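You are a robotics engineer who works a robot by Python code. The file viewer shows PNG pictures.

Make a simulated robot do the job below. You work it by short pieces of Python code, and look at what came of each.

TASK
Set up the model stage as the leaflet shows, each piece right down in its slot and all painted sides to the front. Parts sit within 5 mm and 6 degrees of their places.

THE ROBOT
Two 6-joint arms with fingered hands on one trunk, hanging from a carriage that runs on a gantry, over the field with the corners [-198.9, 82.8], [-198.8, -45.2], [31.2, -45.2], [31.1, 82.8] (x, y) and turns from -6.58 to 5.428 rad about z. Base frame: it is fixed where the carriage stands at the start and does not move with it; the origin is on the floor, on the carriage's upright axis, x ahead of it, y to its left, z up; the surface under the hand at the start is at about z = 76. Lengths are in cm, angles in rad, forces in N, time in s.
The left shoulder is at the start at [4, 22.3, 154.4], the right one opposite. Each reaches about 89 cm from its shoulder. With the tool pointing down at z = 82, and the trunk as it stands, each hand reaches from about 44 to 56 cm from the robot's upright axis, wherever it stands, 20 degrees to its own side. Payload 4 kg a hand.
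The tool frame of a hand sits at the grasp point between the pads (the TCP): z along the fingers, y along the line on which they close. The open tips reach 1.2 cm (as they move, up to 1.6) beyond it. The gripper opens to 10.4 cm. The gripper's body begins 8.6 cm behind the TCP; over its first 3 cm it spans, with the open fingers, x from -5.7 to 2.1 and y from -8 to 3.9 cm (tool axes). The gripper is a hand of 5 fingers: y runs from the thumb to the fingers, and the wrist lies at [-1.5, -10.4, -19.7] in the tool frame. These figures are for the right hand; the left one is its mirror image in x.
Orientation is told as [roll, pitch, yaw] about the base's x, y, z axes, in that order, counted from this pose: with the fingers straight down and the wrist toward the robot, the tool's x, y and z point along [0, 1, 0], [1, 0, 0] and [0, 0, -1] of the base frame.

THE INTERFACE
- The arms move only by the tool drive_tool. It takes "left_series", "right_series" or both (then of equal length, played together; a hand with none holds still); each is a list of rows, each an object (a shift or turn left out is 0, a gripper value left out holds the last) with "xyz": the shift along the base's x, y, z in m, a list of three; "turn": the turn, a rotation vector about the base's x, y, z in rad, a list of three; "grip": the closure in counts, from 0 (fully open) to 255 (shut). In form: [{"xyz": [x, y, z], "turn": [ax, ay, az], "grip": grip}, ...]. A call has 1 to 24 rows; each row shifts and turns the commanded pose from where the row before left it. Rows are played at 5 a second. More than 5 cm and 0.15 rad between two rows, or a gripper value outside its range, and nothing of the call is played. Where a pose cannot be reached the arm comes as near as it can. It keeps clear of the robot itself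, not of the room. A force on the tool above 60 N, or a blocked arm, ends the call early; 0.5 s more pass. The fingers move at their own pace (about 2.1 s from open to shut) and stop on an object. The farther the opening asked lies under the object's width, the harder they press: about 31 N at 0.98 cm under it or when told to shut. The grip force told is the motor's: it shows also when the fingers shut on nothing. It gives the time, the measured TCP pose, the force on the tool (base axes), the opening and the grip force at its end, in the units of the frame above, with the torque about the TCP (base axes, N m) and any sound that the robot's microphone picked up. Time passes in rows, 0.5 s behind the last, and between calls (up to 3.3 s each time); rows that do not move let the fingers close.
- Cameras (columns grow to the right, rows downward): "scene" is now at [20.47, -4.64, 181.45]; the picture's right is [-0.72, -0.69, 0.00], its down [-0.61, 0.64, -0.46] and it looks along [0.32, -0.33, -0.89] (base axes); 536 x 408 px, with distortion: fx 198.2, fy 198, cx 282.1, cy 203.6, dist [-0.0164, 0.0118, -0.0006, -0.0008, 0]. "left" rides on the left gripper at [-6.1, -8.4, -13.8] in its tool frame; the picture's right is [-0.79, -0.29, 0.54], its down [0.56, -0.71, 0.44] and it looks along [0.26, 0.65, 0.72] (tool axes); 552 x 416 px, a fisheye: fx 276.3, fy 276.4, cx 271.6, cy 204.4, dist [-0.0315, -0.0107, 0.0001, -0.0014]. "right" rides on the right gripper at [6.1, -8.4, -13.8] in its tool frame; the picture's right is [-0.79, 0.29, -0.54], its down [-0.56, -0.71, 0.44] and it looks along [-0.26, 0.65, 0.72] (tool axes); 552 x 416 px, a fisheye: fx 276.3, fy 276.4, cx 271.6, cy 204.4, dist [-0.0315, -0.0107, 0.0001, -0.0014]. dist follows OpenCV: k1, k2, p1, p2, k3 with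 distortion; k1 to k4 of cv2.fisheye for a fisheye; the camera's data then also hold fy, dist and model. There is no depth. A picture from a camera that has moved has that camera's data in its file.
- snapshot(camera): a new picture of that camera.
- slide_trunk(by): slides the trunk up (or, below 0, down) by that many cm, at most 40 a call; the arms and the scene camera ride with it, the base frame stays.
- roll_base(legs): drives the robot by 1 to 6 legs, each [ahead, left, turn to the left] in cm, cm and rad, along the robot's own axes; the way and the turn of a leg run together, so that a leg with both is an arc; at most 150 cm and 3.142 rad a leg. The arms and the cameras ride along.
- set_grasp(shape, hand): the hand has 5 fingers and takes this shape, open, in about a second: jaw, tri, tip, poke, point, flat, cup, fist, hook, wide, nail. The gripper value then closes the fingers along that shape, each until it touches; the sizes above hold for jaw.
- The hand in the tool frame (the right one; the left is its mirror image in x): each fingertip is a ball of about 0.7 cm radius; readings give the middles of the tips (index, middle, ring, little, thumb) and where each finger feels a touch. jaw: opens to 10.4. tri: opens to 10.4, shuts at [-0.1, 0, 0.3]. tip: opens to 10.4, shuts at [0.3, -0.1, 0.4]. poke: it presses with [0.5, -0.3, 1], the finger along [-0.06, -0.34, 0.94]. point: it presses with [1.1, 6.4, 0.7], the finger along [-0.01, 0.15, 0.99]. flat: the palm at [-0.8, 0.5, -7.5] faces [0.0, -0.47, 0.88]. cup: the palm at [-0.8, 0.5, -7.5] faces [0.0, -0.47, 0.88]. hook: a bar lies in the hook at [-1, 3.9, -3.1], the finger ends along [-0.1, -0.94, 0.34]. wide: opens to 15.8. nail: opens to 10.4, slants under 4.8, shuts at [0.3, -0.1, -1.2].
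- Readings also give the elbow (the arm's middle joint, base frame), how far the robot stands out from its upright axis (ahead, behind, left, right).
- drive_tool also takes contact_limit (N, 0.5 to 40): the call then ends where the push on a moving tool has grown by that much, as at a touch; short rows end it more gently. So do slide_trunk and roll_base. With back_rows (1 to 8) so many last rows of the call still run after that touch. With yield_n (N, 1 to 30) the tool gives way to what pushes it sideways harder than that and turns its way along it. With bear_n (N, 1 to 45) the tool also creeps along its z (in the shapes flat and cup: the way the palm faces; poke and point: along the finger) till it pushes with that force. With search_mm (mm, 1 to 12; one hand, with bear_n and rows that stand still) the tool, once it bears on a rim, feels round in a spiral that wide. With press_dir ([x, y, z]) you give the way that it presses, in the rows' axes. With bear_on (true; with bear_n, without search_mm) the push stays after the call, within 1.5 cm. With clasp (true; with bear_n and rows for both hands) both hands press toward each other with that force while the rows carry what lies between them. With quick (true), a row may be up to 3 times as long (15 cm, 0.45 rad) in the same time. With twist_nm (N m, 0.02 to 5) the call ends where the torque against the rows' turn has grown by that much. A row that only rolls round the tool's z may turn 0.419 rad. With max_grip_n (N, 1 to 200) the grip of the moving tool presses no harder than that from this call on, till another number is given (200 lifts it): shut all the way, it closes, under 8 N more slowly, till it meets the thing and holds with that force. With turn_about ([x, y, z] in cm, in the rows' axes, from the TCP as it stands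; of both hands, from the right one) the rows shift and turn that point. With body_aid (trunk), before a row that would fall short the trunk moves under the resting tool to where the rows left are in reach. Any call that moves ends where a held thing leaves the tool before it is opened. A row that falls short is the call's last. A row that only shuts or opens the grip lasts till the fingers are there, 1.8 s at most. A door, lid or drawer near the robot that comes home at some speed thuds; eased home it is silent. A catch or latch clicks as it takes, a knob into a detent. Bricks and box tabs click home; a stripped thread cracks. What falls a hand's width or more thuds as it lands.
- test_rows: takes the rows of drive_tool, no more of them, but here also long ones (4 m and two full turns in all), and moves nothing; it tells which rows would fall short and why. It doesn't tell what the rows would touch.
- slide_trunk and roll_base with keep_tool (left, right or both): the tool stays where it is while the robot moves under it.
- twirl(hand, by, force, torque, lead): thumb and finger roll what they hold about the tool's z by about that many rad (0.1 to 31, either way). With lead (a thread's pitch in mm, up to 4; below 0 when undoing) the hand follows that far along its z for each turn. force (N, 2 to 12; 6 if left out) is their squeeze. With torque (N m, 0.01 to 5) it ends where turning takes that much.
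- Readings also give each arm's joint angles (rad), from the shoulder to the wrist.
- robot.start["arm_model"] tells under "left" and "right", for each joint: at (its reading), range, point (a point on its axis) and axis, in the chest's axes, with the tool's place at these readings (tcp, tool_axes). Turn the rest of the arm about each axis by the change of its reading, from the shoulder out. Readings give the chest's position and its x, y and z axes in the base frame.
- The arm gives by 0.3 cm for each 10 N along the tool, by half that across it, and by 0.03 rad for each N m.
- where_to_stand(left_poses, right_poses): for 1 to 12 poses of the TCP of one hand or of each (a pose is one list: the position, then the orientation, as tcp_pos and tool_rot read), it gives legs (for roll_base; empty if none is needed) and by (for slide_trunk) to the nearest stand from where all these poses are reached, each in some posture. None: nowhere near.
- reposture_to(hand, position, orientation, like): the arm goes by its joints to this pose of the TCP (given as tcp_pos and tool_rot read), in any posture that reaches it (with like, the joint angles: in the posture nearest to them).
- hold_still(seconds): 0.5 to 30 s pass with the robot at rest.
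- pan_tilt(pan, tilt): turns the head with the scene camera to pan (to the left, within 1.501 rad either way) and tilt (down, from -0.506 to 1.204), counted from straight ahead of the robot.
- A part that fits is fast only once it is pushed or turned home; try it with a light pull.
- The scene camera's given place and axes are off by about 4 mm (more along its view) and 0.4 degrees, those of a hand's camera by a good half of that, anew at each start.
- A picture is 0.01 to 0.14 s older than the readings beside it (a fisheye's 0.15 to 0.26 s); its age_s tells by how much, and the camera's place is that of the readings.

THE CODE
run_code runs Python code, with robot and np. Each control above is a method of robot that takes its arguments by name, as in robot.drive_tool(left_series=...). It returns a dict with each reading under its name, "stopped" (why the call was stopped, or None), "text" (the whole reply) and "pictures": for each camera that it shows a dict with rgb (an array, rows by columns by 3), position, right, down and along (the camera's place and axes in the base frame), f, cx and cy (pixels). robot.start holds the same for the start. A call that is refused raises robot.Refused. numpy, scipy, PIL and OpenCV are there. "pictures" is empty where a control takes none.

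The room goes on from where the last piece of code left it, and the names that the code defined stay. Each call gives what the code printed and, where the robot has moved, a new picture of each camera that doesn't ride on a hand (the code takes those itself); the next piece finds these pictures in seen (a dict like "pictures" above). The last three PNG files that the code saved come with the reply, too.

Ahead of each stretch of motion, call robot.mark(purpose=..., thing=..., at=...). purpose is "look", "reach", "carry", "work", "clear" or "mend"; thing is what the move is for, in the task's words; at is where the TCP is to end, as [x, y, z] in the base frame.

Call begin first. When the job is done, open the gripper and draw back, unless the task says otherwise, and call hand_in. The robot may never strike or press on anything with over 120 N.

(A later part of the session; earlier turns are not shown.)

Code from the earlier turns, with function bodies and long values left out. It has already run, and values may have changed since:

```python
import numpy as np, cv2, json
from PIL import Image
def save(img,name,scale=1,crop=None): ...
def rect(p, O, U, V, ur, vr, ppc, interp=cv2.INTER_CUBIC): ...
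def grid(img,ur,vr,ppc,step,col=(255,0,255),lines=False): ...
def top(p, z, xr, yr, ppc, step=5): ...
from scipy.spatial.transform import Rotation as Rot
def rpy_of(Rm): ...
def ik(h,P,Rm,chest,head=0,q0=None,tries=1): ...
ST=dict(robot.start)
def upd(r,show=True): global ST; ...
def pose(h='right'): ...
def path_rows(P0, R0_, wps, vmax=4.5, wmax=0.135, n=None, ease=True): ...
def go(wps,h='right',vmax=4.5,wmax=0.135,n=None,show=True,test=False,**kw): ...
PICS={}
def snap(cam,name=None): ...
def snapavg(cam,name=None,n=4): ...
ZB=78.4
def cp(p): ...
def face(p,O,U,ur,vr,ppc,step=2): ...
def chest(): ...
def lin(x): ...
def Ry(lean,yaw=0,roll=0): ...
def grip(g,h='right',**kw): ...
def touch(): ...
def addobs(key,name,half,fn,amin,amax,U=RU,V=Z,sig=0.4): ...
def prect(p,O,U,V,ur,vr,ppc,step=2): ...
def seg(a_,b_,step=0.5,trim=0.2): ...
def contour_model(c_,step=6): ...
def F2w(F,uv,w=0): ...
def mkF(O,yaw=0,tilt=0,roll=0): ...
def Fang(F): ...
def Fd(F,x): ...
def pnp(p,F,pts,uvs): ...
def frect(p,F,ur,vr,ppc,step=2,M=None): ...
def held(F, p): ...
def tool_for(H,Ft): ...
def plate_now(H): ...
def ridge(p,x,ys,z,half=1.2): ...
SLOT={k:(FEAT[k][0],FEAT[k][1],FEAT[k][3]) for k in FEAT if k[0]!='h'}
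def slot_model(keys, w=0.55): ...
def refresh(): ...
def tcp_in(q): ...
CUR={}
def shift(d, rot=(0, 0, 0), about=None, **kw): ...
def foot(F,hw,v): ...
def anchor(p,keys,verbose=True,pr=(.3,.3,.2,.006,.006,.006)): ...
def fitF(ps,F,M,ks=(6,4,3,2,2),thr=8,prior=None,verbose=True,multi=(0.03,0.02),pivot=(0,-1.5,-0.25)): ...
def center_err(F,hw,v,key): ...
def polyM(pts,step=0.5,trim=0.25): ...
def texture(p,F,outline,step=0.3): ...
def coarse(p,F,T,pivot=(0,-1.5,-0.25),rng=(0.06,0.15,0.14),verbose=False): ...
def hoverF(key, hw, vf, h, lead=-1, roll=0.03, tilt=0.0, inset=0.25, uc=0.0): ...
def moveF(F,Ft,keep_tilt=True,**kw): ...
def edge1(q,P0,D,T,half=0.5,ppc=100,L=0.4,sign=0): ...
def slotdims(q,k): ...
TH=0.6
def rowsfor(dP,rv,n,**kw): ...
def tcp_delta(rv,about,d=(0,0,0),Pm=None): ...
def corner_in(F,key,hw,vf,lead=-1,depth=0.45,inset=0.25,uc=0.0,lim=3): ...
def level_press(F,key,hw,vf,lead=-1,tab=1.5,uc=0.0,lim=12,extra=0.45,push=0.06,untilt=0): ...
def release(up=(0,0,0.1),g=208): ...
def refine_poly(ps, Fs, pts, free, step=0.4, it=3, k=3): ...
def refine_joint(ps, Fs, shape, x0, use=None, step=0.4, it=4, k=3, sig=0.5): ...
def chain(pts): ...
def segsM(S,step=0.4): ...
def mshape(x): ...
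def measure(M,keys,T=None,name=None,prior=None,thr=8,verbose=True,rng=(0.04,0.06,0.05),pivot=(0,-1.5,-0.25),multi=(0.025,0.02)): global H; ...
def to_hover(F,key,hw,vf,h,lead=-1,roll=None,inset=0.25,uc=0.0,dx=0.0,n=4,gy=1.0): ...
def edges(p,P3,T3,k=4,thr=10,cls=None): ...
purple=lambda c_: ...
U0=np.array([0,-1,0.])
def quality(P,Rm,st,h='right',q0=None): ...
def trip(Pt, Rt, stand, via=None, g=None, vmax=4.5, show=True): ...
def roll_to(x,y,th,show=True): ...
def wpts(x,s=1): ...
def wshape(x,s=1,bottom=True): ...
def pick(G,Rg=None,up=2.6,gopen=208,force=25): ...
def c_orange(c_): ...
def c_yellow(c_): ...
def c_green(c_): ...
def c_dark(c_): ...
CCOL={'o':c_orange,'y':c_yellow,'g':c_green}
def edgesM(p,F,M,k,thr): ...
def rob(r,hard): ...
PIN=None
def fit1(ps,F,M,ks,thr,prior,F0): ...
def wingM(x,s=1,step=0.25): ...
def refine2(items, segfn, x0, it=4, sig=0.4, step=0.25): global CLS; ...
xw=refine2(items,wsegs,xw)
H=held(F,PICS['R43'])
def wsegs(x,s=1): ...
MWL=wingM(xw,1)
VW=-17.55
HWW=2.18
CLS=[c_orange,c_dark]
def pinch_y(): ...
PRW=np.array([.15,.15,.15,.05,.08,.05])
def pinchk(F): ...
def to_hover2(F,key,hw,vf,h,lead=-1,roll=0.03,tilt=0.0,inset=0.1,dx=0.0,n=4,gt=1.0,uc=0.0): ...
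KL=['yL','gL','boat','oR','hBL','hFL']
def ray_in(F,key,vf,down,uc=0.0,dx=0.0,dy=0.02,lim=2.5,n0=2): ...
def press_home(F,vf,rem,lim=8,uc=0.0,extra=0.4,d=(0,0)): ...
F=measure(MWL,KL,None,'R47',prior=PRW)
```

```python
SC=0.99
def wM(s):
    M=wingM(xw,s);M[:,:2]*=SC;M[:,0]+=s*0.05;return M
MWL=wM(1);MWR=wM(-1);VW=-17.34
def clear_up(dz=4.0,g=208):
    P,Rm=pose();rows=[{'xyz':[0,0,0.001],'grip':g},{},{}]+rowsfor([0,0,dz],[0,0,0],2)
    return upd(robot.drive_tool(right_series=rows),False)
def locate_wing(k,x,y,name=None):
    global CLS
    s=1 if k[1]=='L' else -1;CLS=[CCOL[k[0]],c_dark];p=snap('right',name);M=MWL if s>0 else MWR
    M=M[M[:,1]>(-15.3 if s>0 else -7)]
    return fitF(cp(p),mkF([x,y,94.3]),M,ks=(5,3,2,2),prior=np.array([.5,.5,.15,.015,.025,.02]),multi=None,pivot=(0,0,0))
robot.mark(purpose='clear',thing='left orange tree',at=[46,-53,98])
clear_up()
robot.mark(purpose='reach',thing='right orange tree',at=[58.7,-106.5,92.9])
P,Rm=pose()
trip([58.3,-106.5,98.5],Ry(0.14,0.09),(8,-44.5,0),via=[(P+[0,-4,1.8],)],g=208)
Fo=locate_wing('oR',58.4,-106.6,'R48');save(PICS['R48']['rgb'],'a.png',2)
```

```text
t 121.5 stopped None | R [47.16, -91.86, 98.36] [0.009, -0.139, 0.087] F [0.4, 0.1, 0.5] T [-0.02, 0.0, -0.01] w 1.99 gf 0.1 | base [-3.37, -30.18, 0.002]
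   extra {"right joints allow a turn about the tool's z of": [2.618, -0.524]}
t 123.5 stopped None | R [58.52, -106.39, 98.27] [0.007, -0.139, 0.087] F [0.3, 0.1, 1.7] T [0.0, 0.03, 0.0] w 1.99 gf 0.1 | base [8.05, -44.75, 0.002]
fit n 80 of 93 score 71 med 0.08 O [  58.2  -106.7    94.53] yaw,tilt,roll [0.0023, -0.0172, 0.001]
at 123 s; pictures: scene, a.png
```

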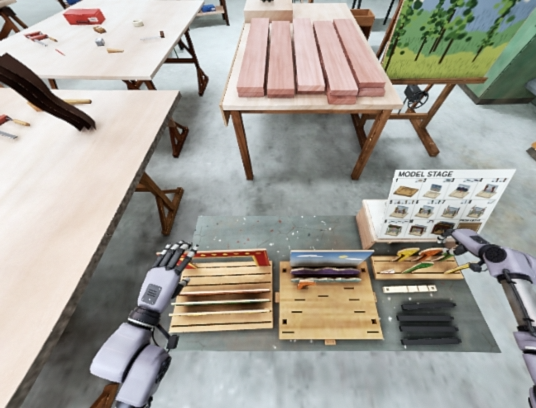

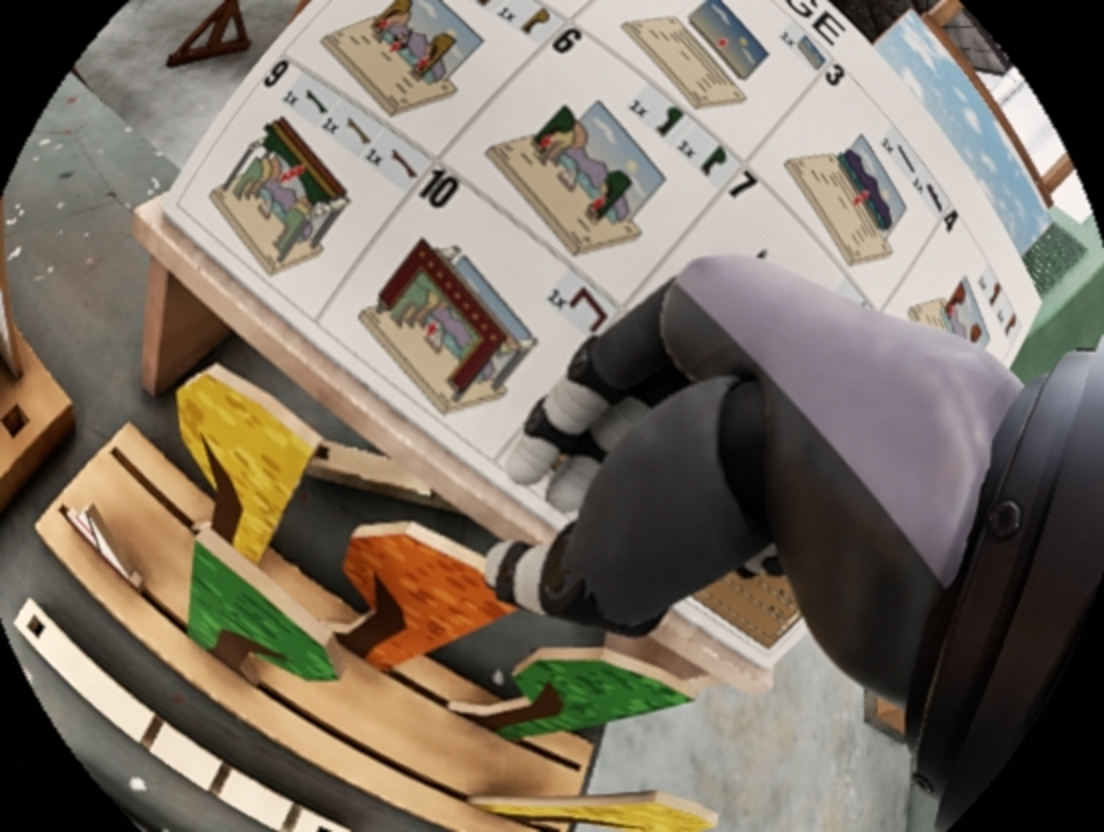

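```python
def wing_grasp(Fo):
    G=F2w(Fo,(0,-1.55),-0.3)[0]+[0.0,0.1,0];G[2]=0.5*(G[2]+92.85);return G
def after_pick(Fo):
    # pose of the piece in the hand, as it should hang
    global H
    P,Rm=pose();H=(Rm.T@(Fo[0]-P),Rm.T@mkF([0,0,0],0.0,0.0)[1]);H=(np.array([H[0][0],0.0,H[0][2]]),H[1])
r=pick(wing_grasp(Fo))
if not r['stopped']:
    after_pick(Fo)
    robot.mark(purpose='carry',thing='right orange tree',at=[46.3,-73,94.0])
    P,Rm=pose()
    wp=[(P+[0,0,3],),(P+[0,0,19],)];go(wp,test=True,vmax=3.5)
    go(wp,vmax=3.5)
    roll_to(-1,-44.5,0)
    F=measure(MWR,None,None,'R49',prior=np.array([.2,.2,.2,.05,.08,.08]),multi=(0.03,0.03));pinchk(F)
    Image.fromarray(frect(CUR['q'],F,(-7,6),(-20,2),36,1,M=MWR)).save('b.png')
    P,Rm=tool_for(H,hoverF('oR',HWW,VW,0.8,roll=0.035,inset=0.1));print(P,rpy_of(Rm))
    wp=[([46.5,-86,108],),(P+[-0.5,-2,4],Rm),(P,Rm)];go(wp,test=True,vmax=4)
```

```text
t 125.6 stopped None | R [58.38, -106.62, 92.98] [0.007, -0.139, 0.087] F [1.6, 0.0, -0.2] T [0.0, 0.01, -0.04] w 1.99 gf 0.1 | base [8.08, -44.78, 0.002]
   extra {"right joints allow a turn about the tool's z of": [2.269, -0.349]}
t 126.9 stopped None | R [58.42, -106.57, 92.86] [0.006, -0.135, 0.087] F [0.0, -0.3, -0.8] T [0.02, 0.02, -0.03] w 0.01 gf 24.5 | base [8.08, -44.78, 0.002]
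   extra {'left_mean force': [-0.12, -0.15, -0.22], 'right_mean force': [0.0, 0.08, 0.23], 'right_touch': [[0.62, 0.15, 0.46], [-1.04, 0.14, 0.23], None, None, [-0.02, -0.35, 0.44]], "right joints allow a turn about the tool's z of": [2.269, -0.349]}
7 every row is in reach
right fingertips at the last pose, as now bent (base frame): [[59.1, -105.9, 111.5], [59.1, -107.5, 111.7], [57.2, -109.3, 117.4], [57.0, -110.9, 118.0], [57.6, -106.6, 111.5]]
t 128.7 stopped None | R [58.4, -106.54, 112.04] [0.007, -0.138, 0.087] F [0.3, -0.4, 0.3] T [0.02, 0.04, 0.0] w 0.01 gf 25.1 | base [8.08, -44.78, 0.002]
   extra {'right_touch': [[0.55, 0.28, 0.41], [-1.02, 0.17, 0.29], None, None, [-0.15, -0.33, 0.32]], "right joints allow a turn about the tool's z of": [2.967, -1.047]}
t 130.1 stopped None | R [49.38, -106.76, 111.92] [0.007, -0.138, 0.085] F [0.2, 0.2, -0.8] T [-0.02, 0.03, -0.03] w 0.01 gf 24.5 | base [-0.63, -44.21, -0.0]
   extra {'right_touch': [[0.59, 0.33, 0.36], [-1.04, 0.26, 0.37], None, None, [-0.05, -0.38, 0.36]]}
fit n 178 of 223 score 126 med 0.2 O [  48.89 -106.76  113.83] yaw,tilt,roll [0.0333, 0.0121, -0.0137]
pinch in board [ 0.12 -2.28 -0.47] mid-plane off -0.17
[ 46.43 -72.57  95.86] [-0.01 -0.12  0.05]
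11 every row is in reach
right fingertips at the last pose, as now bent (base frame): [[47.1, -71.9, 95.6], [47.1, -73.5, 95.7], [45.3, -75.2, 102.5], [45.1, -76.8, 102.9], [45.7, -72.7, 95.5]]
at 130 s; pictures: scene, b.png
```

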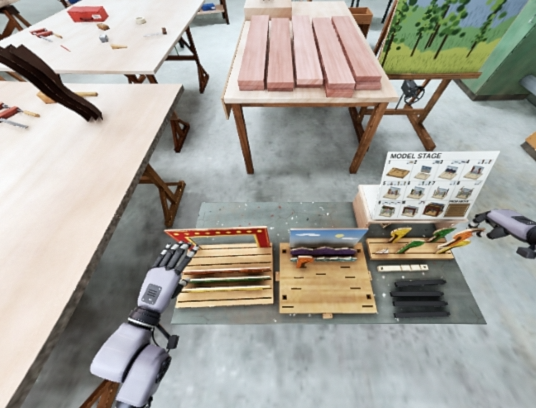

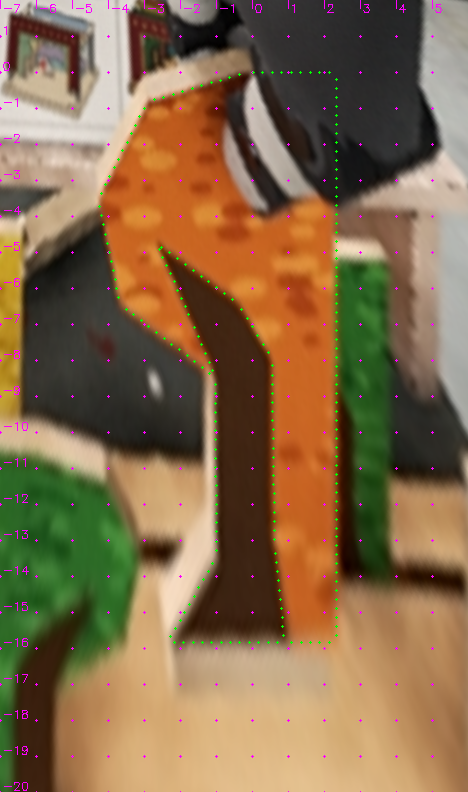

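```python
TOUCH=[]
def wmeasure(M,keys,name=None,prior=PRW,off=-0.05,multi=(0.025,0.025),sig=0.05):
    global PIN,H
    t=np.array([x for x in ST['right_touch'] if x is not None]);TOUCH.append((t[:-1].mean(0)+t[-1])/2)
    m=np.mean(TOUCH[-3:],0)+[0,off,0]
    p=snap('right',name);q=anchor(p,keys) if keys else cp(p);q['raw']=p;P,Rm=tcp_in(q)
    PIN=(P+Rm@m,sig)
    try:
        F0=(P+Rm@H[0],Rm@H[1]);pv=np.array([0,-1.5,-0.3]);C=F0[0]+F0[1]@pv
        starts=[(F0,(3,2,2)),(F0,(7,5,3,2,2))]
        for rv in [(0,s*multi[0],0) for s in(-3,-2,-1,1,2,3)]+[(s*multi[1],0,0) for s in(-2,-1,1,2)]+[(0,0,s*0.05) for s in(-1,1)]:
            dR=Rot.from_rotvec(rv).as_matrix();starts.append(((C+dR@(F0[0]-C),dR@F0[1]),(5,3,2,2)))
        best=max((fit1([q],G_,M,ks,8,prior,(F0[0],F0[1],pv)) for G_,ks in starts),key=lambda o:o[1]);F=best[0]
    finally: PIN=None
    print('fit n',best[3],'of',len(M),'score',round(best[1]),'med',round(float(best[2]),2),'O',F[0],'yaw,tilt,roll',np.round(Fang(F),4).tolist())
    H=(Rm.T@(F[0]-P),Rm.T@F[1]);CUR.update(q=q,F=F,P=P,R=Rm,p=p);pinchk(F)
    return F
def showslot(key,name='b.png'):
    x,y,_=SLOT[key];Image.fromarray(top(CUR['q'],ZB,(x-3,x+5),(y-6,y+6),50,1)).save(name)
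F=wmeasure(MWR,None)
P,Rm=tool_for(H,hoverF('oR',HWW,VW,0.8,roll=0.035,inset=0.1))
go([([46.5,-86,108],),(P+[-0.5,-2,4],Rm),(P,Rm)],vmax=4)
KR=['yR','gR','boat','yL','gL','hFR']
F=wmeasure(MWR,KR,'R50');c_,e=center_err(F,HWW,VW,'oR');showslot('oR')
```

```text
fit n 180 of 223 score 125 med 0.21 O [  48.92 -106.76  113.8 ] yaw,tilt,roll [0.0332, 0.0113, -0.0139]
pinch in board [ 0.12 -2.26 -0.45] mid-plane off -0.15
t 132.9 stopped None | R [46.28, -72.44, 96.06] [-0.013, -0.129, 0.056] F [0.2, -0.4, 0.1] T [0.02, -0.02, 0.04] w 0.01 gf 25.5 | base [-0.67, -44.21, -0.0]
   extra {'right_touch': [[0.53, 0.27, 0.36], [-0.96, 0.16, 0.24], None, None, [-0.09, -0.4, 0.35]], "right joints allow a turn about the tool's z of": [0.698, -1.92]}
anchor n 96 med 0.11 shift [ 0.07 -0.04  0.08] mrad [2.9 3.2 1.8]
fit n 174 of 223 score 130 med 0.14 O [ 45.87 -72.44  97.67] yaw,tilt,roll [-0.0017, 0.0078, -0.0303]
pinch in board [ 0.08 -1.92 -0.39] mid-plane off -0.09
foot [[46.31, -70.8, 80.27], [46.3, -75.15, 80.4]] err x L/R [0.04 0.04] y 0.05 z [0.71 0.84]
at 133 s; pictures: scene, b.png
```

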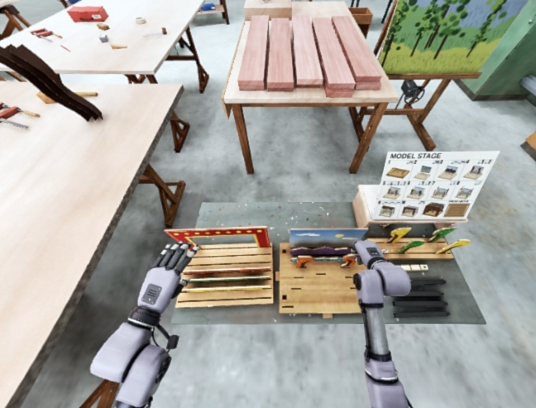

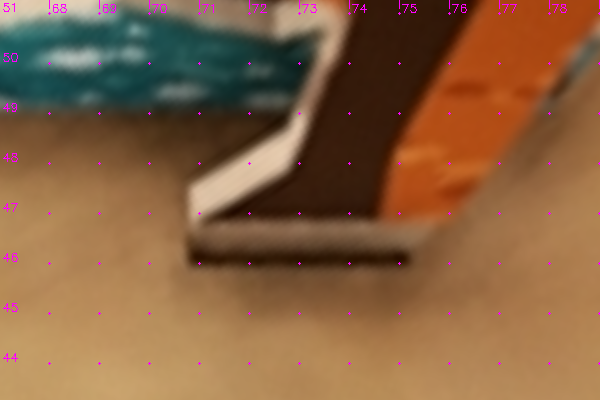

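```python
def ray_in(F,key,vf,uc=0.0,dx=0.0,dy=0.0,lim=2.5,h1=0.35,depth=0.5):
    s_=SLOT[key];c_=F2w(F,(uc,vf),0)[0];o=CUR['q']['position'];d=(c_-o)/(o[2]-c_[2])
    W1=np.array([s_[0]-TH/2+dx,s_[1]+dy,ZB])-d*h1
    n0=max(2,int(np.ceil(np.linalg.norm(W1-c_)/0.25)))
    rv=np.array([0,0,-Fang(F)[0]*0.7])
    rows=rowsfor(tcp_delta(rv,c_,W1-c_),rv,n0)+rowsfor(d*(h1+depth),[0,0,0],int(np.ceil((h1+depth)/0.17)))
    return upd(robot.drive_tool(right_series=rows,contact_limit=lim))
def seat(M,keys,key,hw=HWW,vf=VW,dy=0.0,tab=1.5,name=None):
    F=CUR['F'];r=ray_in(F,key,vf,dy=dy)
    F=wmeasure(M,keys);c_,e=center_err(F,hw,vf,key)
    if r['stopped'] or c_[2]>ZB-0.15: showslot(key);print('NOT IN');return False
    r=press_home(F,vf,tab-(ZB-c_[2]),d=(-0.1,0.05))
    F=wmeasure(M,keys,name);c_,e=center_err(F,hw,vf,key);showslot(key)
    return abs(c_[2]-(ZB-tab))<0.25
robot.mark(purpose='work',thing='right orange tree into its slot',at=[46.3,-73,94.0])
print(seat(MWR,KR,'oR'))
```

```text
t 134.7 stopped None | R [46.42, -72.69, 94.64] [-0.011, -0.129, 0.055] F [-0.8, -0.8, 0.1] T [0.04, 0.05, 0.04] w 0.01 gf 24.8 | base [-0.67, -44.21, -0.0]
   extra {'right_touch': [[0.55, 0.27, 0.36], [-1.05, 0.21, 0.25], None, None, [-0.12, -0.34, 0.27]], "right joints allow a turn about the tool's z of": [0.873, -1.92]}
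anchor n 96 med 0.1 shift [-0.03 -0.02  0.31] mrad [ 2.3  4.1 -1. ]
fit n 177 of 223 score 131 med 0.14 O [ 46.02 -72.75  96.55] yaw,tilt,roll [-0.0013, -0.0039, -0.0151]
pinch in board [ 0.11 -1.94 -0.31] mid-plane off -0.01
foot [[46.25, -70.83, 79.18], [46.24, -75.19, 79.24]] err x L/R [-0.02 -0.02] y 0.01 z [-0.39 -0.33]
t 137.2 stopped stopped in row 9 (right hand): the force on the tool changed by as much as was asked; the commanded pose now lies on the row's line, as far along as the tool got | R [46.36, -72.9, 93.83] [-0.001, -0.132, 0.053] F [-0.3, -0.4, 1.8] T [0.01, 0.02, 0.01] w 0.01 gf 25.3 | base [-0.67, -44.21, -0.0]
   extra {'right_touch': [[0.62, 0.3, 0.43], [-1.0, 0.25, 0.29], None, None, [-0.19, -0.4, 0.32]], "right joints allow a turn about the tool's z of": [1.047, -2.094], 'stopped in row 9 (right hand)': "the force on the tool changed by as much as was asked; the commanded pose now lies on the row's line, as far along as the tool got"}
anchor n 96 med 0.1 shift [ 0.   -0.06  0.03] mrad [1.9 4.  2.2]
fit n 169 of 223 score 128 med 0.13 O [ 46.01 -72.94  95.57] yaw,tilt,roll [0.0013, -0.0026, -0.0032]
pinch in board [ 0.16 -2.1  -0.31] mid-plane off -0.01
foot [[46.26, -70.82, 78.23], [46.26, -75.18, 78.24]] err x L/R [-0.01 -0.  ] y 0.03 z [-1.34 -1.32]
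True
at 137 s; pictures: scene, b.png
```

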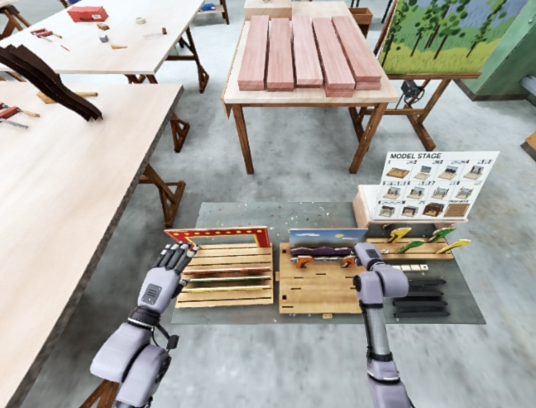

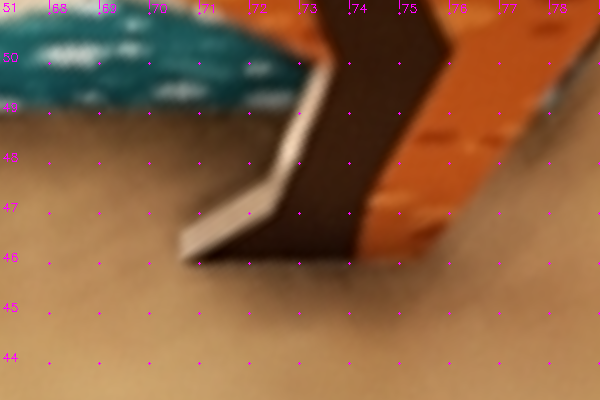

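```python
RB=Ry(0.17,0.06,-0.08)
st=list(ST['chest position'])+[0]
for P in ([53.1,-91.5,82.9],[53.1,-91.5,91],[43.27,-61.5,84],[43.27,-61.5,90]): print(ik('right',P,RB,st[:3],0,q0=[0.1,0.1,0,1.4,0.1,-0.7,0]))
robot.mark(purpose='clear',thing='right orange tree',at=[46,-73,98])
clear_up()
robot.mark(purpose='reach',thing='boat',at=[53.2,-91.5,82.9])
P,Rm=pose()
go([(P+[1,-5,1],),([51.8,-89.5,96],RB),([52.8,-91.3,89.5],RB)],vmax=3.5)
p=snap('right','R51');save(p['rgb'],'a.png',2)
Image.fromarray(np.hstack([face(cp(p),[53.0,0,0],U0,(86,100),(77,90),50,1),top(cp(p),78.38,(49,62),(-100,-86),50,1)])).save('b.png')
```

```text
(array([ 0.21,  0.39,  0.  ,  1.06,  0.66, -0.51, -0.46]), np.float64(2.0273262006392203e-10), np.float64(0.7886212977668179))
(array([ 0.11,  0.47,  0.  ,  1.4 ,  0.54, -0.71, -0.21]), np.float64(4.956359296580851e-14), np.float64(0.8703238250623944))
(array([-0.19, -0.29,  0.  ,  1.56, -0.31, -0.55, -0.08]), np.float64(1.6264447624778156e-12), np.float64(0.11222491100758825))
(array([-0.21, -0.36,  0.  ,  1.79, -0.28, -0.74, -0.2 ]), np.float64(3.2032505135314416e-14), np.float64(0.045230941305790584))
t 140.8 stopped None | R [52.97, -91.25, 89.45] [-0.077, -0.169, 0.076] F [-0.3, 0.6, -0.6] T [0.0, -0.01, -0.02] w 2.06 gf 0.1 | base [-0.67, -44.21, -0.0]
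   extra {"right joints allow a turn about the tool's z of": [2.618, -1.222]}
at 141 s; pictures: scene, a.png, b.png
```

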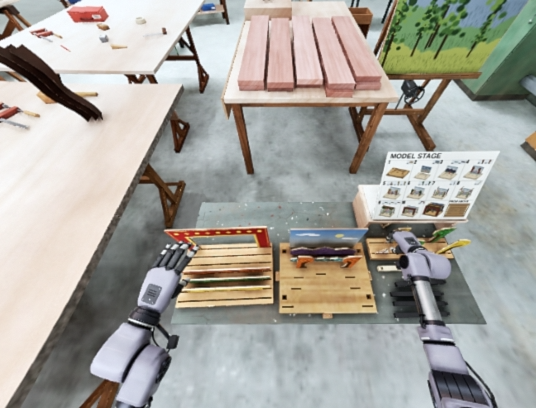

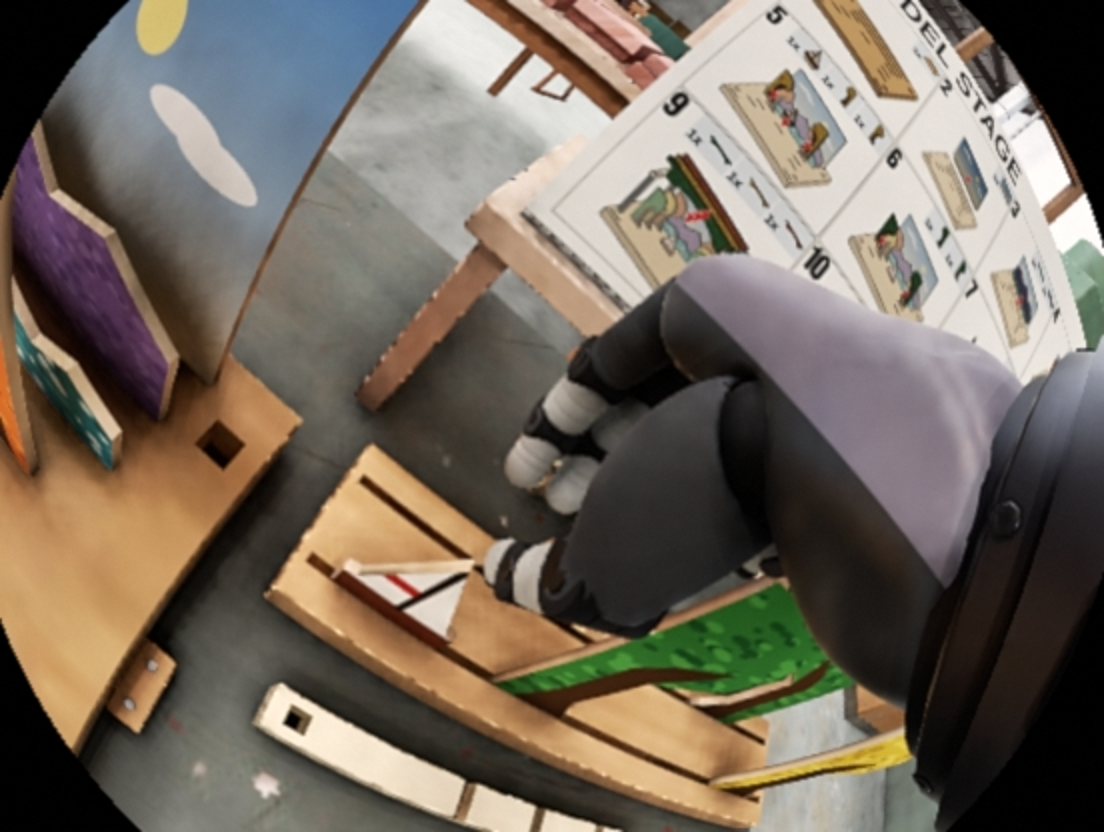

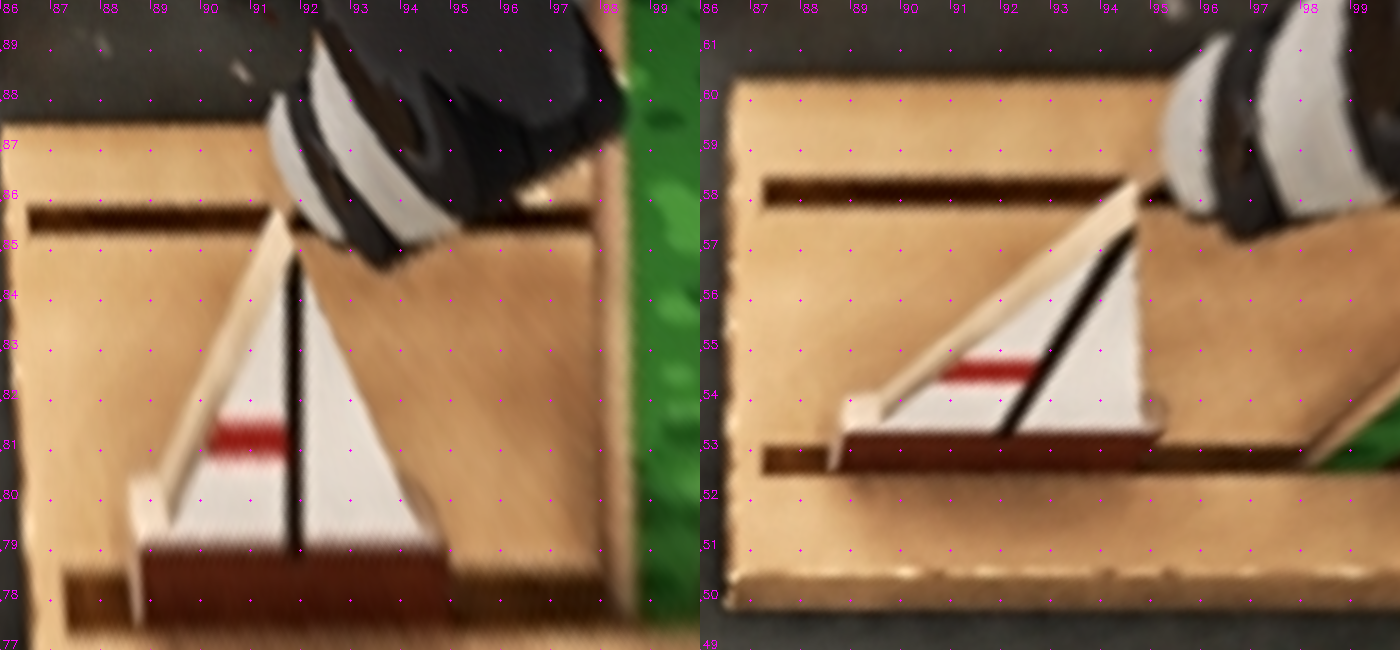

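```python
def bsegs(x,s=1):
    hw,vt,vb,sw,mw,s1,s2=x
    S=[((-hw,vb),(-hw,vt)),((hw,vb),(hw,vt)),((-hw,vb),(hw,vb)),((-hw,vt),(-mw,vt)),((mw,vt),(hw,vt)),
       ((-sw,vt),(-0.3,vt*0.3/sw)),((sw,vt),(0.3,vt*0.3/sw)),((-mw,vt),(-mw,s2)),((-mw,s1),(-mw,-1)),((mw,vt),(mw,-1)),((-sw*s1/vt,s1),(-mw,s1)),((-sw*s2/vt,s2),(-mw,s2))]
    return S,[0,0,0,1,1,1,1,1,1,1,1,1]
def c_hull(c_): return (c_[...,0]>2.1*c_[...,1])
def c_white(c_): return (c_[...,2]>0.85*c_[...,0])&(c_[...,0]>120)
xb=np.array([2.95,-5.8,-7.35,2.55,0.15,-3.35,-4.1])
it=[dict(p=cp('R51'),F=mkF([52.55,-91.72,85.7]),cls=[c_hull,c_white],s=1,prior=np.array([.03,.3,.15,.005,.01,.01]))]
xb=refine2(it,bsegs,xb,sig=0.2);Fb=it[0]['F']
def boatM(x):
    S,cl=bsegs(x);return np.vstack([np.c_[m,np.full(len(m),c_)] for m,c_ in ((seg(a_,b_,0.2,0.15),c_) for (a_,b_),c_ in zip(S,cl))])
MB=boatM(xb);CLS=[c_hull,c_white]
G=F2w(Fb,(0,-2.7),-0.3)[0]+[-0.03,0.1,0];print(G)
r=pick(G,gopen=211)
if not r['stopped']:
    after_pick(Fb);TOUCH.clear()
    robot.mark(purpose='carry',thing='boat',at=[43.3,-61.5,84.2])
    P,Rm=pose()
    go([(P+[0,0,3],),(P+[-2,0.5,5.5],),([41,-87,89],)],vmax=2.8)
    F=wmeasure(MB,None,'R52',prior=np.array([.15,.15,.15,.05,.08,.08]))
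    Image.fromarray(frect(CUR['q'],F,(-5,5),(-11,2),50,1,M=MB)).save('b.png');save(CUR['p']['rgb'],'a.png',2)
```

```text
shape [2.93, -5.63, -7.34, 2.52, 0.16, -3.95, -3.97] med 0.06
  n 116 [ 52.55 -91.61  85.65] [0.003, 0.0, 0.001]
[ 52.82 -91.5   82.95]
t 143.4 stopped None | R [52.9, -91.71, 82.74] [-0.079, -0.167, 0.078] F [0.3, 0.1, 0.1] T [0.02, 0.01, 0.0] w 1.6 gf 0.0 | base [-0.67, -44.21, -0.0]
   extra {"right joints allow a turn about the tool's z of": [1.92, -0.698]}
t 144.9 stopped None | R [52.91, -91.73, 82.76] [-0.079, -0.167, 0.076] F [0.0, -0.5, 0.7] T [0.0, 0.03, 0.01] w 0.0 gf 25.0 | base [-0.67, -44.21, -0.0]
   extra {'left_mean force': [0.2, -0.12, -0.06], 'right_mean force': [0.01, 0.03, 0.16], 'right_touch': [[0.57, 0.27, 0.44], [-0.97, 0.1, 0.29], None, None, [-0.14, -0.34, 0.31]], "right joints allow a turn about the tool's z of": [1.92, -0.698]}
t 147.0 stopped None | R [41.1, -86.93, 89.14] [-0.084, -0.172, 0.076] F [-0.3, 0.7, 0.3] T [-0.02, -0.01, 0.01] w 0.0 gf 25.1 | base [-0.67, -44.21, -0.0]
   extra {'right_touch': [[0.61, 0.28, 0.4], [-1.04, 0.22, 0.35], None, None, [-0.03, -0.36, 0.28]], "right joints allow a turn about the tool's z of": [3.142, -2.618]}
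fit n 70 of 179 score 57 med 0.07 O [ 40.67 -86.79  92.12] yaw,tilt,roll [0.0012, 0.0149, -0.023]
pinch in board [ 0.21 -3.31 -0.39] mid-plane off -0.09
at 147 s; pictures: scene, b.png, a.png
```

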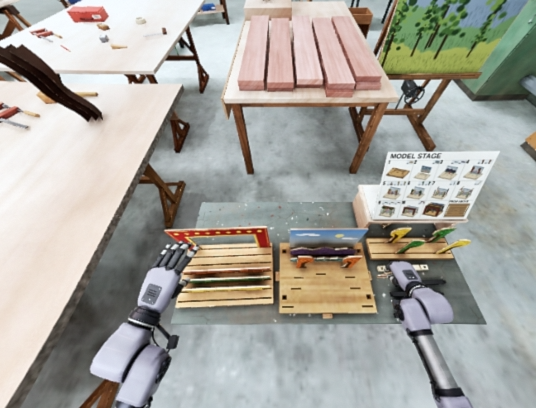

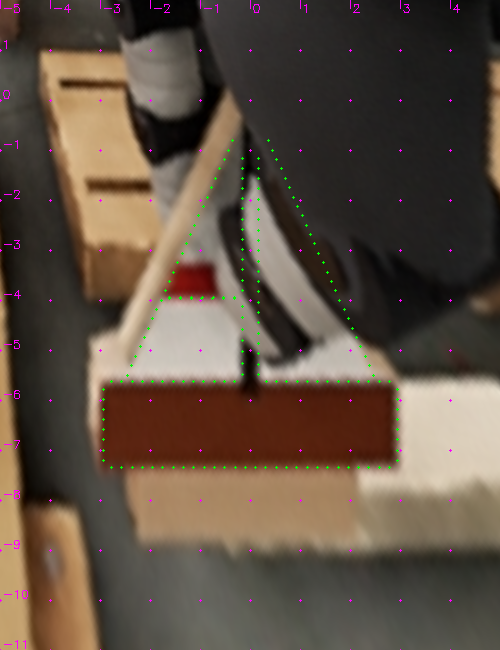

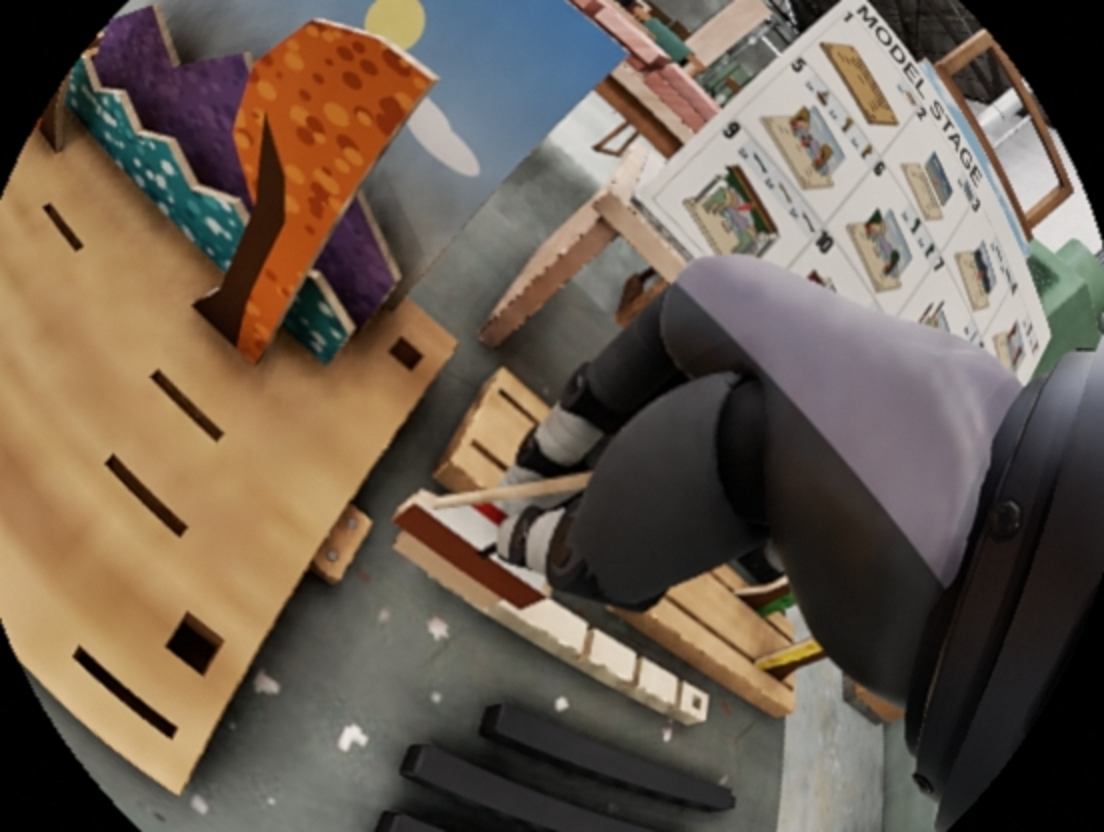

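```python
VB=-8.85
P,Rm=tool_for(H,hoverF('boat',HWW,VB,0.8,roll=0.035,inset=0.1));print(P,rpy_of(Rm))
wp=[([39.8,-78,88.3],),([40.2,-66,87.5],Rm),(P+[-0.8,-0.5,0.8],Rm),(P,Rm)]
P0,R0_=pose();rows=path_rows(P0,R0_,wp,vmax=3.5);t=robot.test_rows(right_series=rows)['text'];print(t)
if 'fall short' not in t:
    go(wp,vmax=3.5)
    KB=['yL','gL','yR','gR','hFL']
    F=wmeasure(MB,KB,'R53',prior=np.array([.15,.15,.15,.05,.08,.08]));c_,e=center_err(F,HWW,VB,'boat');showslot('boat');save(CUR['p']['rgb'],'a.png',2)
```

```text
[ 43.35 -61.45  86.31] [-0.1  -0.16  0.08]
right hand would fall short: row 7, 8, 9 (row 7: the arm would meet the robot's body; short by 1.5 cm and 0.0 rad; the last pose is in reach with the trunk moved by 15.0 cm; with body_aid the robot looks for a place from which the rows are in reach)
right fingertips at the last pose, as now bent (base frame): [[44.0, -60.8, 85.9], [44.0, -62.4, 86.1], [41.9, -63.6, 93.0], [41.7, -65.2, 93.6], [42.5, -61.5, 86.0]]
at 147 s; pictures: scene
```

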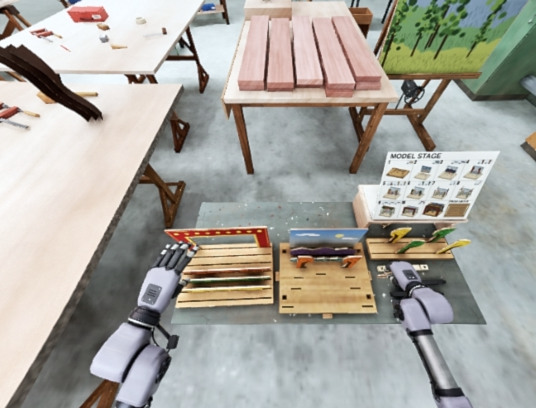

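```python
roll_to(-2.5,-37,0)
wp=[([40.0,-66,87.5],Rm),(P+[-0.8,-0.5,0.8],Rm),(P,Rm)]
P0,R0_=pose();rows=path_rows(P0,R0_,wp,vmax=3.5);t=robot.test_rows(right_series=rows)['text'];print(t)
PRB=np.array([.15,.15,.15,.05,.08,.08])
if 'fall short' not in t:
    go(wp,vmax=3.5)
    KB=['yL','gL','yR','gR','hFL']
    F=wmeasure(MB,KB,'R53',prior=PRB);c_,e=center_err(F,HWW,VB,'boat');showslot('boat');save(CUR['p']['rgb'],'a.png',2)
```

```text
t 148.5 stopped None | R [39.47, -79.54, 89.19] [-0.083, -0.17, 0.078] F [-0.8, -0.9, -0.4] T [0.01, 0.0, 0.01] w 0.0 gf 24.4 | base [-2.5, -37.0, -0.001]
   extra {'right_touch': [[0.57, 0.32, 0.45], [-1.02, 0.23, 0.23], None, None, [0.02, -0.41, 0.3]]}
every row is in reach
right fingertips at the last pose, as now bent (base frame): [[44.1, -60.8, 85.8], [44.1, -62.4, 86.0], [41.9, -63.6, 92.9], [41.8, -65.2, 93.5], [42.6, -61.5, 85.8]]
t 150.3 stopped None | R [43.26, -61.41, 86.24] [-0.089, -0.159, 0.077] F [0.4, -0.8, 0.5] T [0.01, 0.01, -0.03] w 0.0 gf 25.3 | base [-2.51, -36.97, -0.001]
   extra {'right_touch': [[0.6, 0.32, 0.45], [-1.01, 0.23, 0.27], None, None, [0.03, -0.36, 0.31]], "right joints allow a turn about the tool's z of": [0.349, -2.967]}
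anchor n 87 med 0.05 shift [ 0.04 -0.07  0.25] mrad [-1.4  5.3 -2.5]
fit n 63 of 179 score 50 med 0.07 O [ 42.83 -61.21  89.6 ] yaw,tilt,roll [-0.0114, 0.0021, -0.028]
pinch in board [ 0.32 -3.5  -0.41] mid-plane off -0.11
foot [[43.18, -59.29, 80.69], [43.13, -63.65, 80.81]] err x L/R [-0.09 -0.14] y 0.02 z [1.12 1.25]
at 150 s; pictures: scene, b.png, a.png
```

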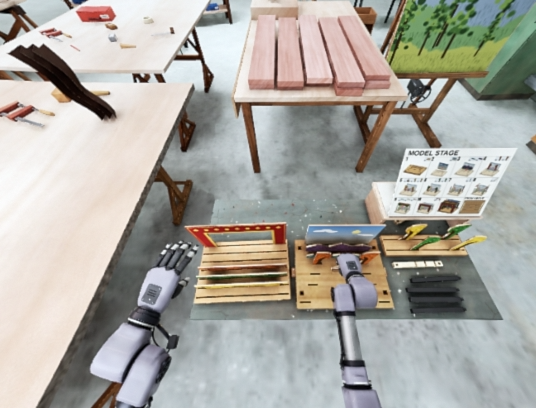

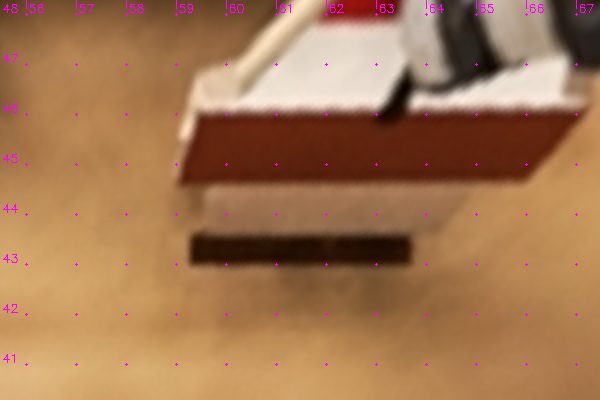

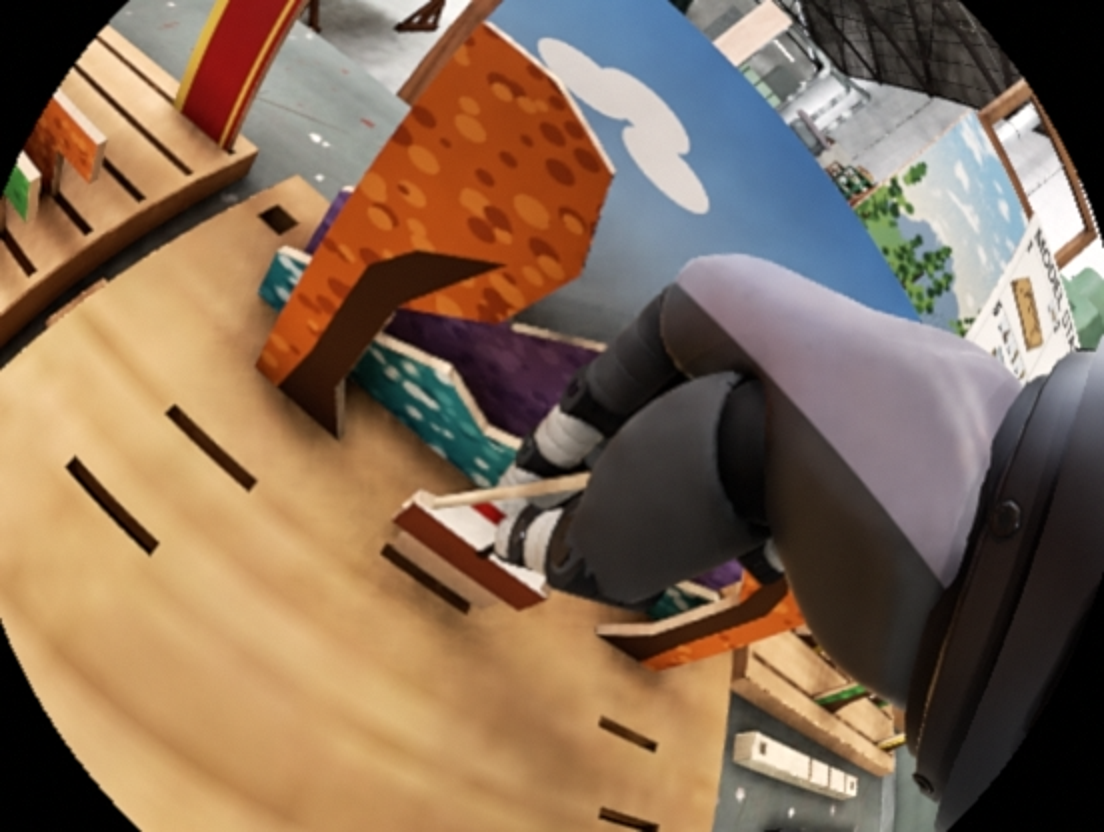

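```python
def seat(M,keys,key,hw=HWW,vf=VW,dy=0.0,tab=1.5,name=None,depth=0.5,h1=0.35,prior=PRW):
    F=CUR['F'];r=ray_in(F,key,vf,dy=dy,depth=depth,h1=h1)
    F=wmeasure(M,keys,prior=prior);c_,e=center_err(F,hw,vf,key)
    if c_[2]>ZB-0.15: showslot(key);print('NOT IN');return False
    r=press_home(F,vf,tab-(ZB-c_[2]),d=(-0.1,0.05))
    F=wmeasure(M,keys,name,prior=prior);c_,e=center_err(F,hw,vf,key);showslot(key)
    return abs(c_[2]-(ZB-tab))<0.25
robot.mark(purpose='work',thing='boat into its slot',at=[43.3,-61.5,83.8])
print(seat(MB,KB,'boat',vf=VB,depth=0.35,h1=0.3,prior=PRB))
```

```text
t 152.1 stopped stopped in row 7 (right hand): the force on the tool changed by as much as was asked; the commanded pose now lies on the row's line, as far along as the tool got | R [43.26, -61.46, 85.25] [-0.089, -0.159, 0.077] F [0.7, 0.0, 1.3] T [0.0, -0.03, 0.02] w 0.0 gf 25.0 | base [-2.51, -36.97, -0.001]
   extra {'right_touch': [[0.58, 0.29, 0.37], [-0.98, 0.17, 0.29], None, None, [0.01, -0.41, 0.28]], "right joints allow a turn about the tool's z of": [0.524, -2.967], 'stopped in row 7 (right hand)': "the force on the tool changed by as much as was asked; the commanded pose now lies on the row's line, as far along as the tool got"}
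anchor n 87 med 0.06 shift [0.09 0.06 0.15] mrad [-0.3  6.4  0.3]
fit n 62 of 179 score 49 med 0.08 O [ 42.81 -61.19  88.65] yaw,tilt,roll [-0.0078, 0.0157, -0.0064]
pinch in board [ 0.31 -3.63 -0.38] mid-plane off -0.08
foot [[43.27, -59.07, 79.8], [43.23, -63.43, 79.82]] err x L/R [-0.   -0.04] y 0.23 z [0.23 0.26]
NOT IN
False
at 152 s; pictures: scene, b.png
```

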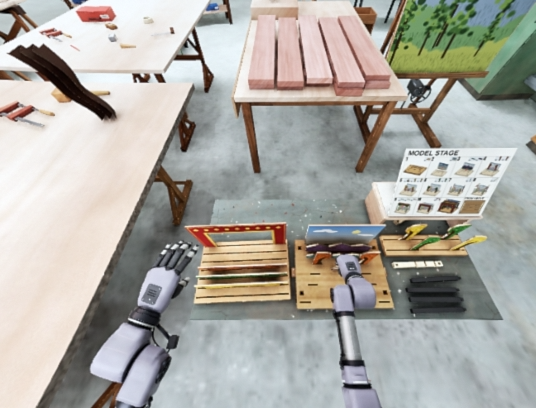

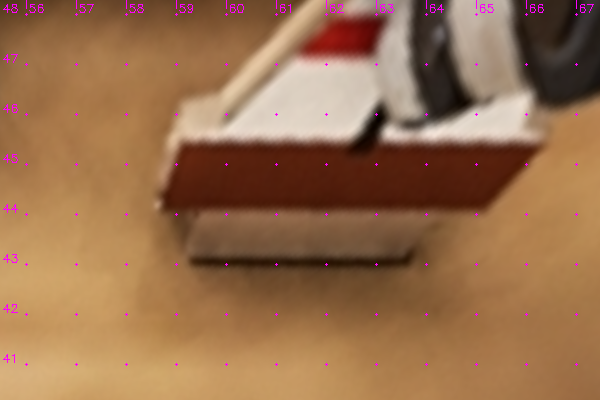

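```python
rows=[{'xyz':[-0.0005,-0.0004,0.0012]},{'xyz':[-0.0008,-0.0008,0]}]+[{'xyz':[0,0,-0.0015]}]*5
r=upd(robot.drive_tool(right_series=rows,contact_limit=3.5))
F=wmeasure(MB,KB,prior=PRB);c_,e=center_err(F,HWW,VB,'boat');showslot('boat')
```

```text
t 153.8 stopped stopped in row 6 (right hand): the force on the tool changed by as much as was asked; the commanded pose now lies on the row's line, as far along as the tool got | R [43.11, -61.56, 85.22] [-0.089, -0.159, 0.077] F [0.1, -0.7, -0.6] T [0.03, -0.04, -0.03] w 0.0 gf 24.4 | base [-2.51, -36.97, -0.001]
   extra {'right_touch': [[0.65, 0.32, 0.42], [-1.03, 0.19, 0.33], None, None, [0.05, -0.4, 0.29]], "right joints allow a turn about the tool's z of": [0.524, -2.967], 'stopped in row 6 (right hand)': "the force on the tool changed by as much as was asked; the commanded pose now lies on the row's line, as far along as the tool got"}
anchor n 91 med 0.06 shift [ 0.05  0.02 -0.01] mrad [ 3.8  7.2 -0.2]
fit n 57 of 179 score 48 med 0.07 O [ 42.5  -61.34  88.52] yaw,tilt,roll [-0.0036, 0.0392, -0.0063]
pinch in board [ 0.23 -3.76 -0.41] mid-plane off -0.11
foot [[43.16, -59.22, 79.68], [43.15, -63.58, 79.71]] err x L/R [-0.11 -0.12] y 0.08 z [0.11 0.14]
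at 154 s; pictures: scene, b.png
```

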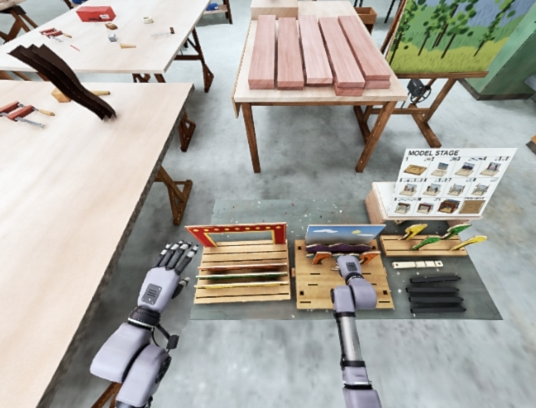

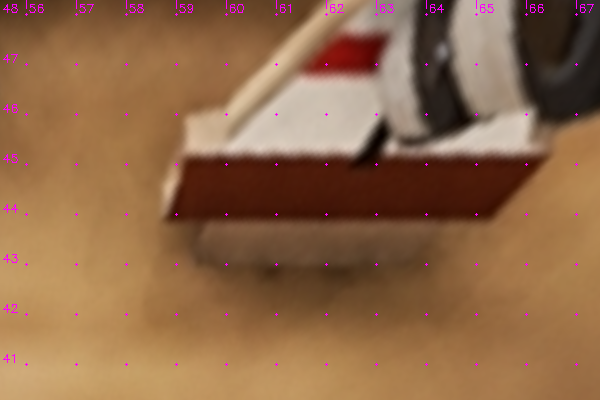

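```python
def zoomslot(key,q=None,w=4,gain=2.0):
    q=q or CUR['q'];x,y,L=SLOT[key];ur=(-y-w,-y+w);vr=(x-1.2,x+2.0);ppc=140
    im=rect(q,[0,0,ZB],[0,-1,0],[1,0,0],ur,vr,ppc).astype(float);im=np.clip((im-30)*gain*0.8,0,255).astype(np.uint8).copy()
    for s_ in(-1,1):
        for t_ in(-1,1):
            cv2.drawMarker(im,(int((-y+s_*2.25-ur[0])*ppc),int((vr[1]-x-t_*0.35)*ppc)),(0,255,0),cv2.MARKER_CROSS,14,1)
    return grid(im,ur,vr,ppc,0.5)
p=snapavg('right',None,5);q=anchor(p,KB)
Image.fromarray(zoomslot('boat',q)).save('b.png')
```

```text
anchor n 91 med 0.06 shift [ 0.05  0.02 -0.01] mrad [ 3.9  7.1 -0.2]
at 154 s; pictures: b.png
```

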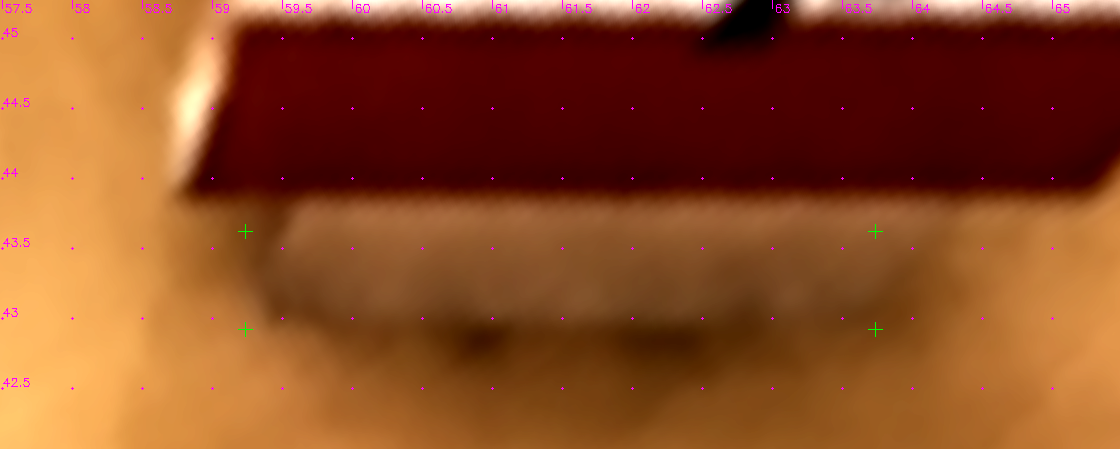

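```python
r=upd(robot.drive_tool(right_series=[{'xyz':[0.0004,0,0.0015]},{'xyz':[0.0004,0,0.0015]}]))
F=wmeasure(MB,KB,prior=PRB);c_,e=center_err(F,HWW,VB,'boat');Image.fromarray(zoomslot('boat')).save('b.png')
```

```text
t 154.5 stopped None | R [43.34, -61.57, 85.5] [-0.089, -0.159, 0.077] F [-0.2, -0.4, -0.8] T [0.02, -0.02, -0.02] w 0.0 gf 24.5 | base [-2.51, -36.97, -0.001]
   extra {'right_touch': [[0.6, 0.3, 0.4], [-0.94, 0.22, 0.34], None, None, [-0.09, -0.4, 0.3]], "right joints allow a turn about the tool's z of": [0.524, -2.967]}
anchor n 91 med 0.06 shift [0.06 0.17 0.03] mrad [ 0.5  8.9 -1.3]
fit n 63 of 179 score 46 med 0.07 O [ 42.75 -61.4   88.59] yaw,tilt,roll [0.0009, 0.0186, 0.0024]
pinch in board [ 0.17 -3.49 -0.47] mid-plane off -0.17
foot [[43.21, -59.2, 79.75], [43.22, -63.56, 79.74]] err x L/R [-0.06 -0.05] y 0.1 z [0.18 0.17]
at 155 s; pictures: scene, b.png
```

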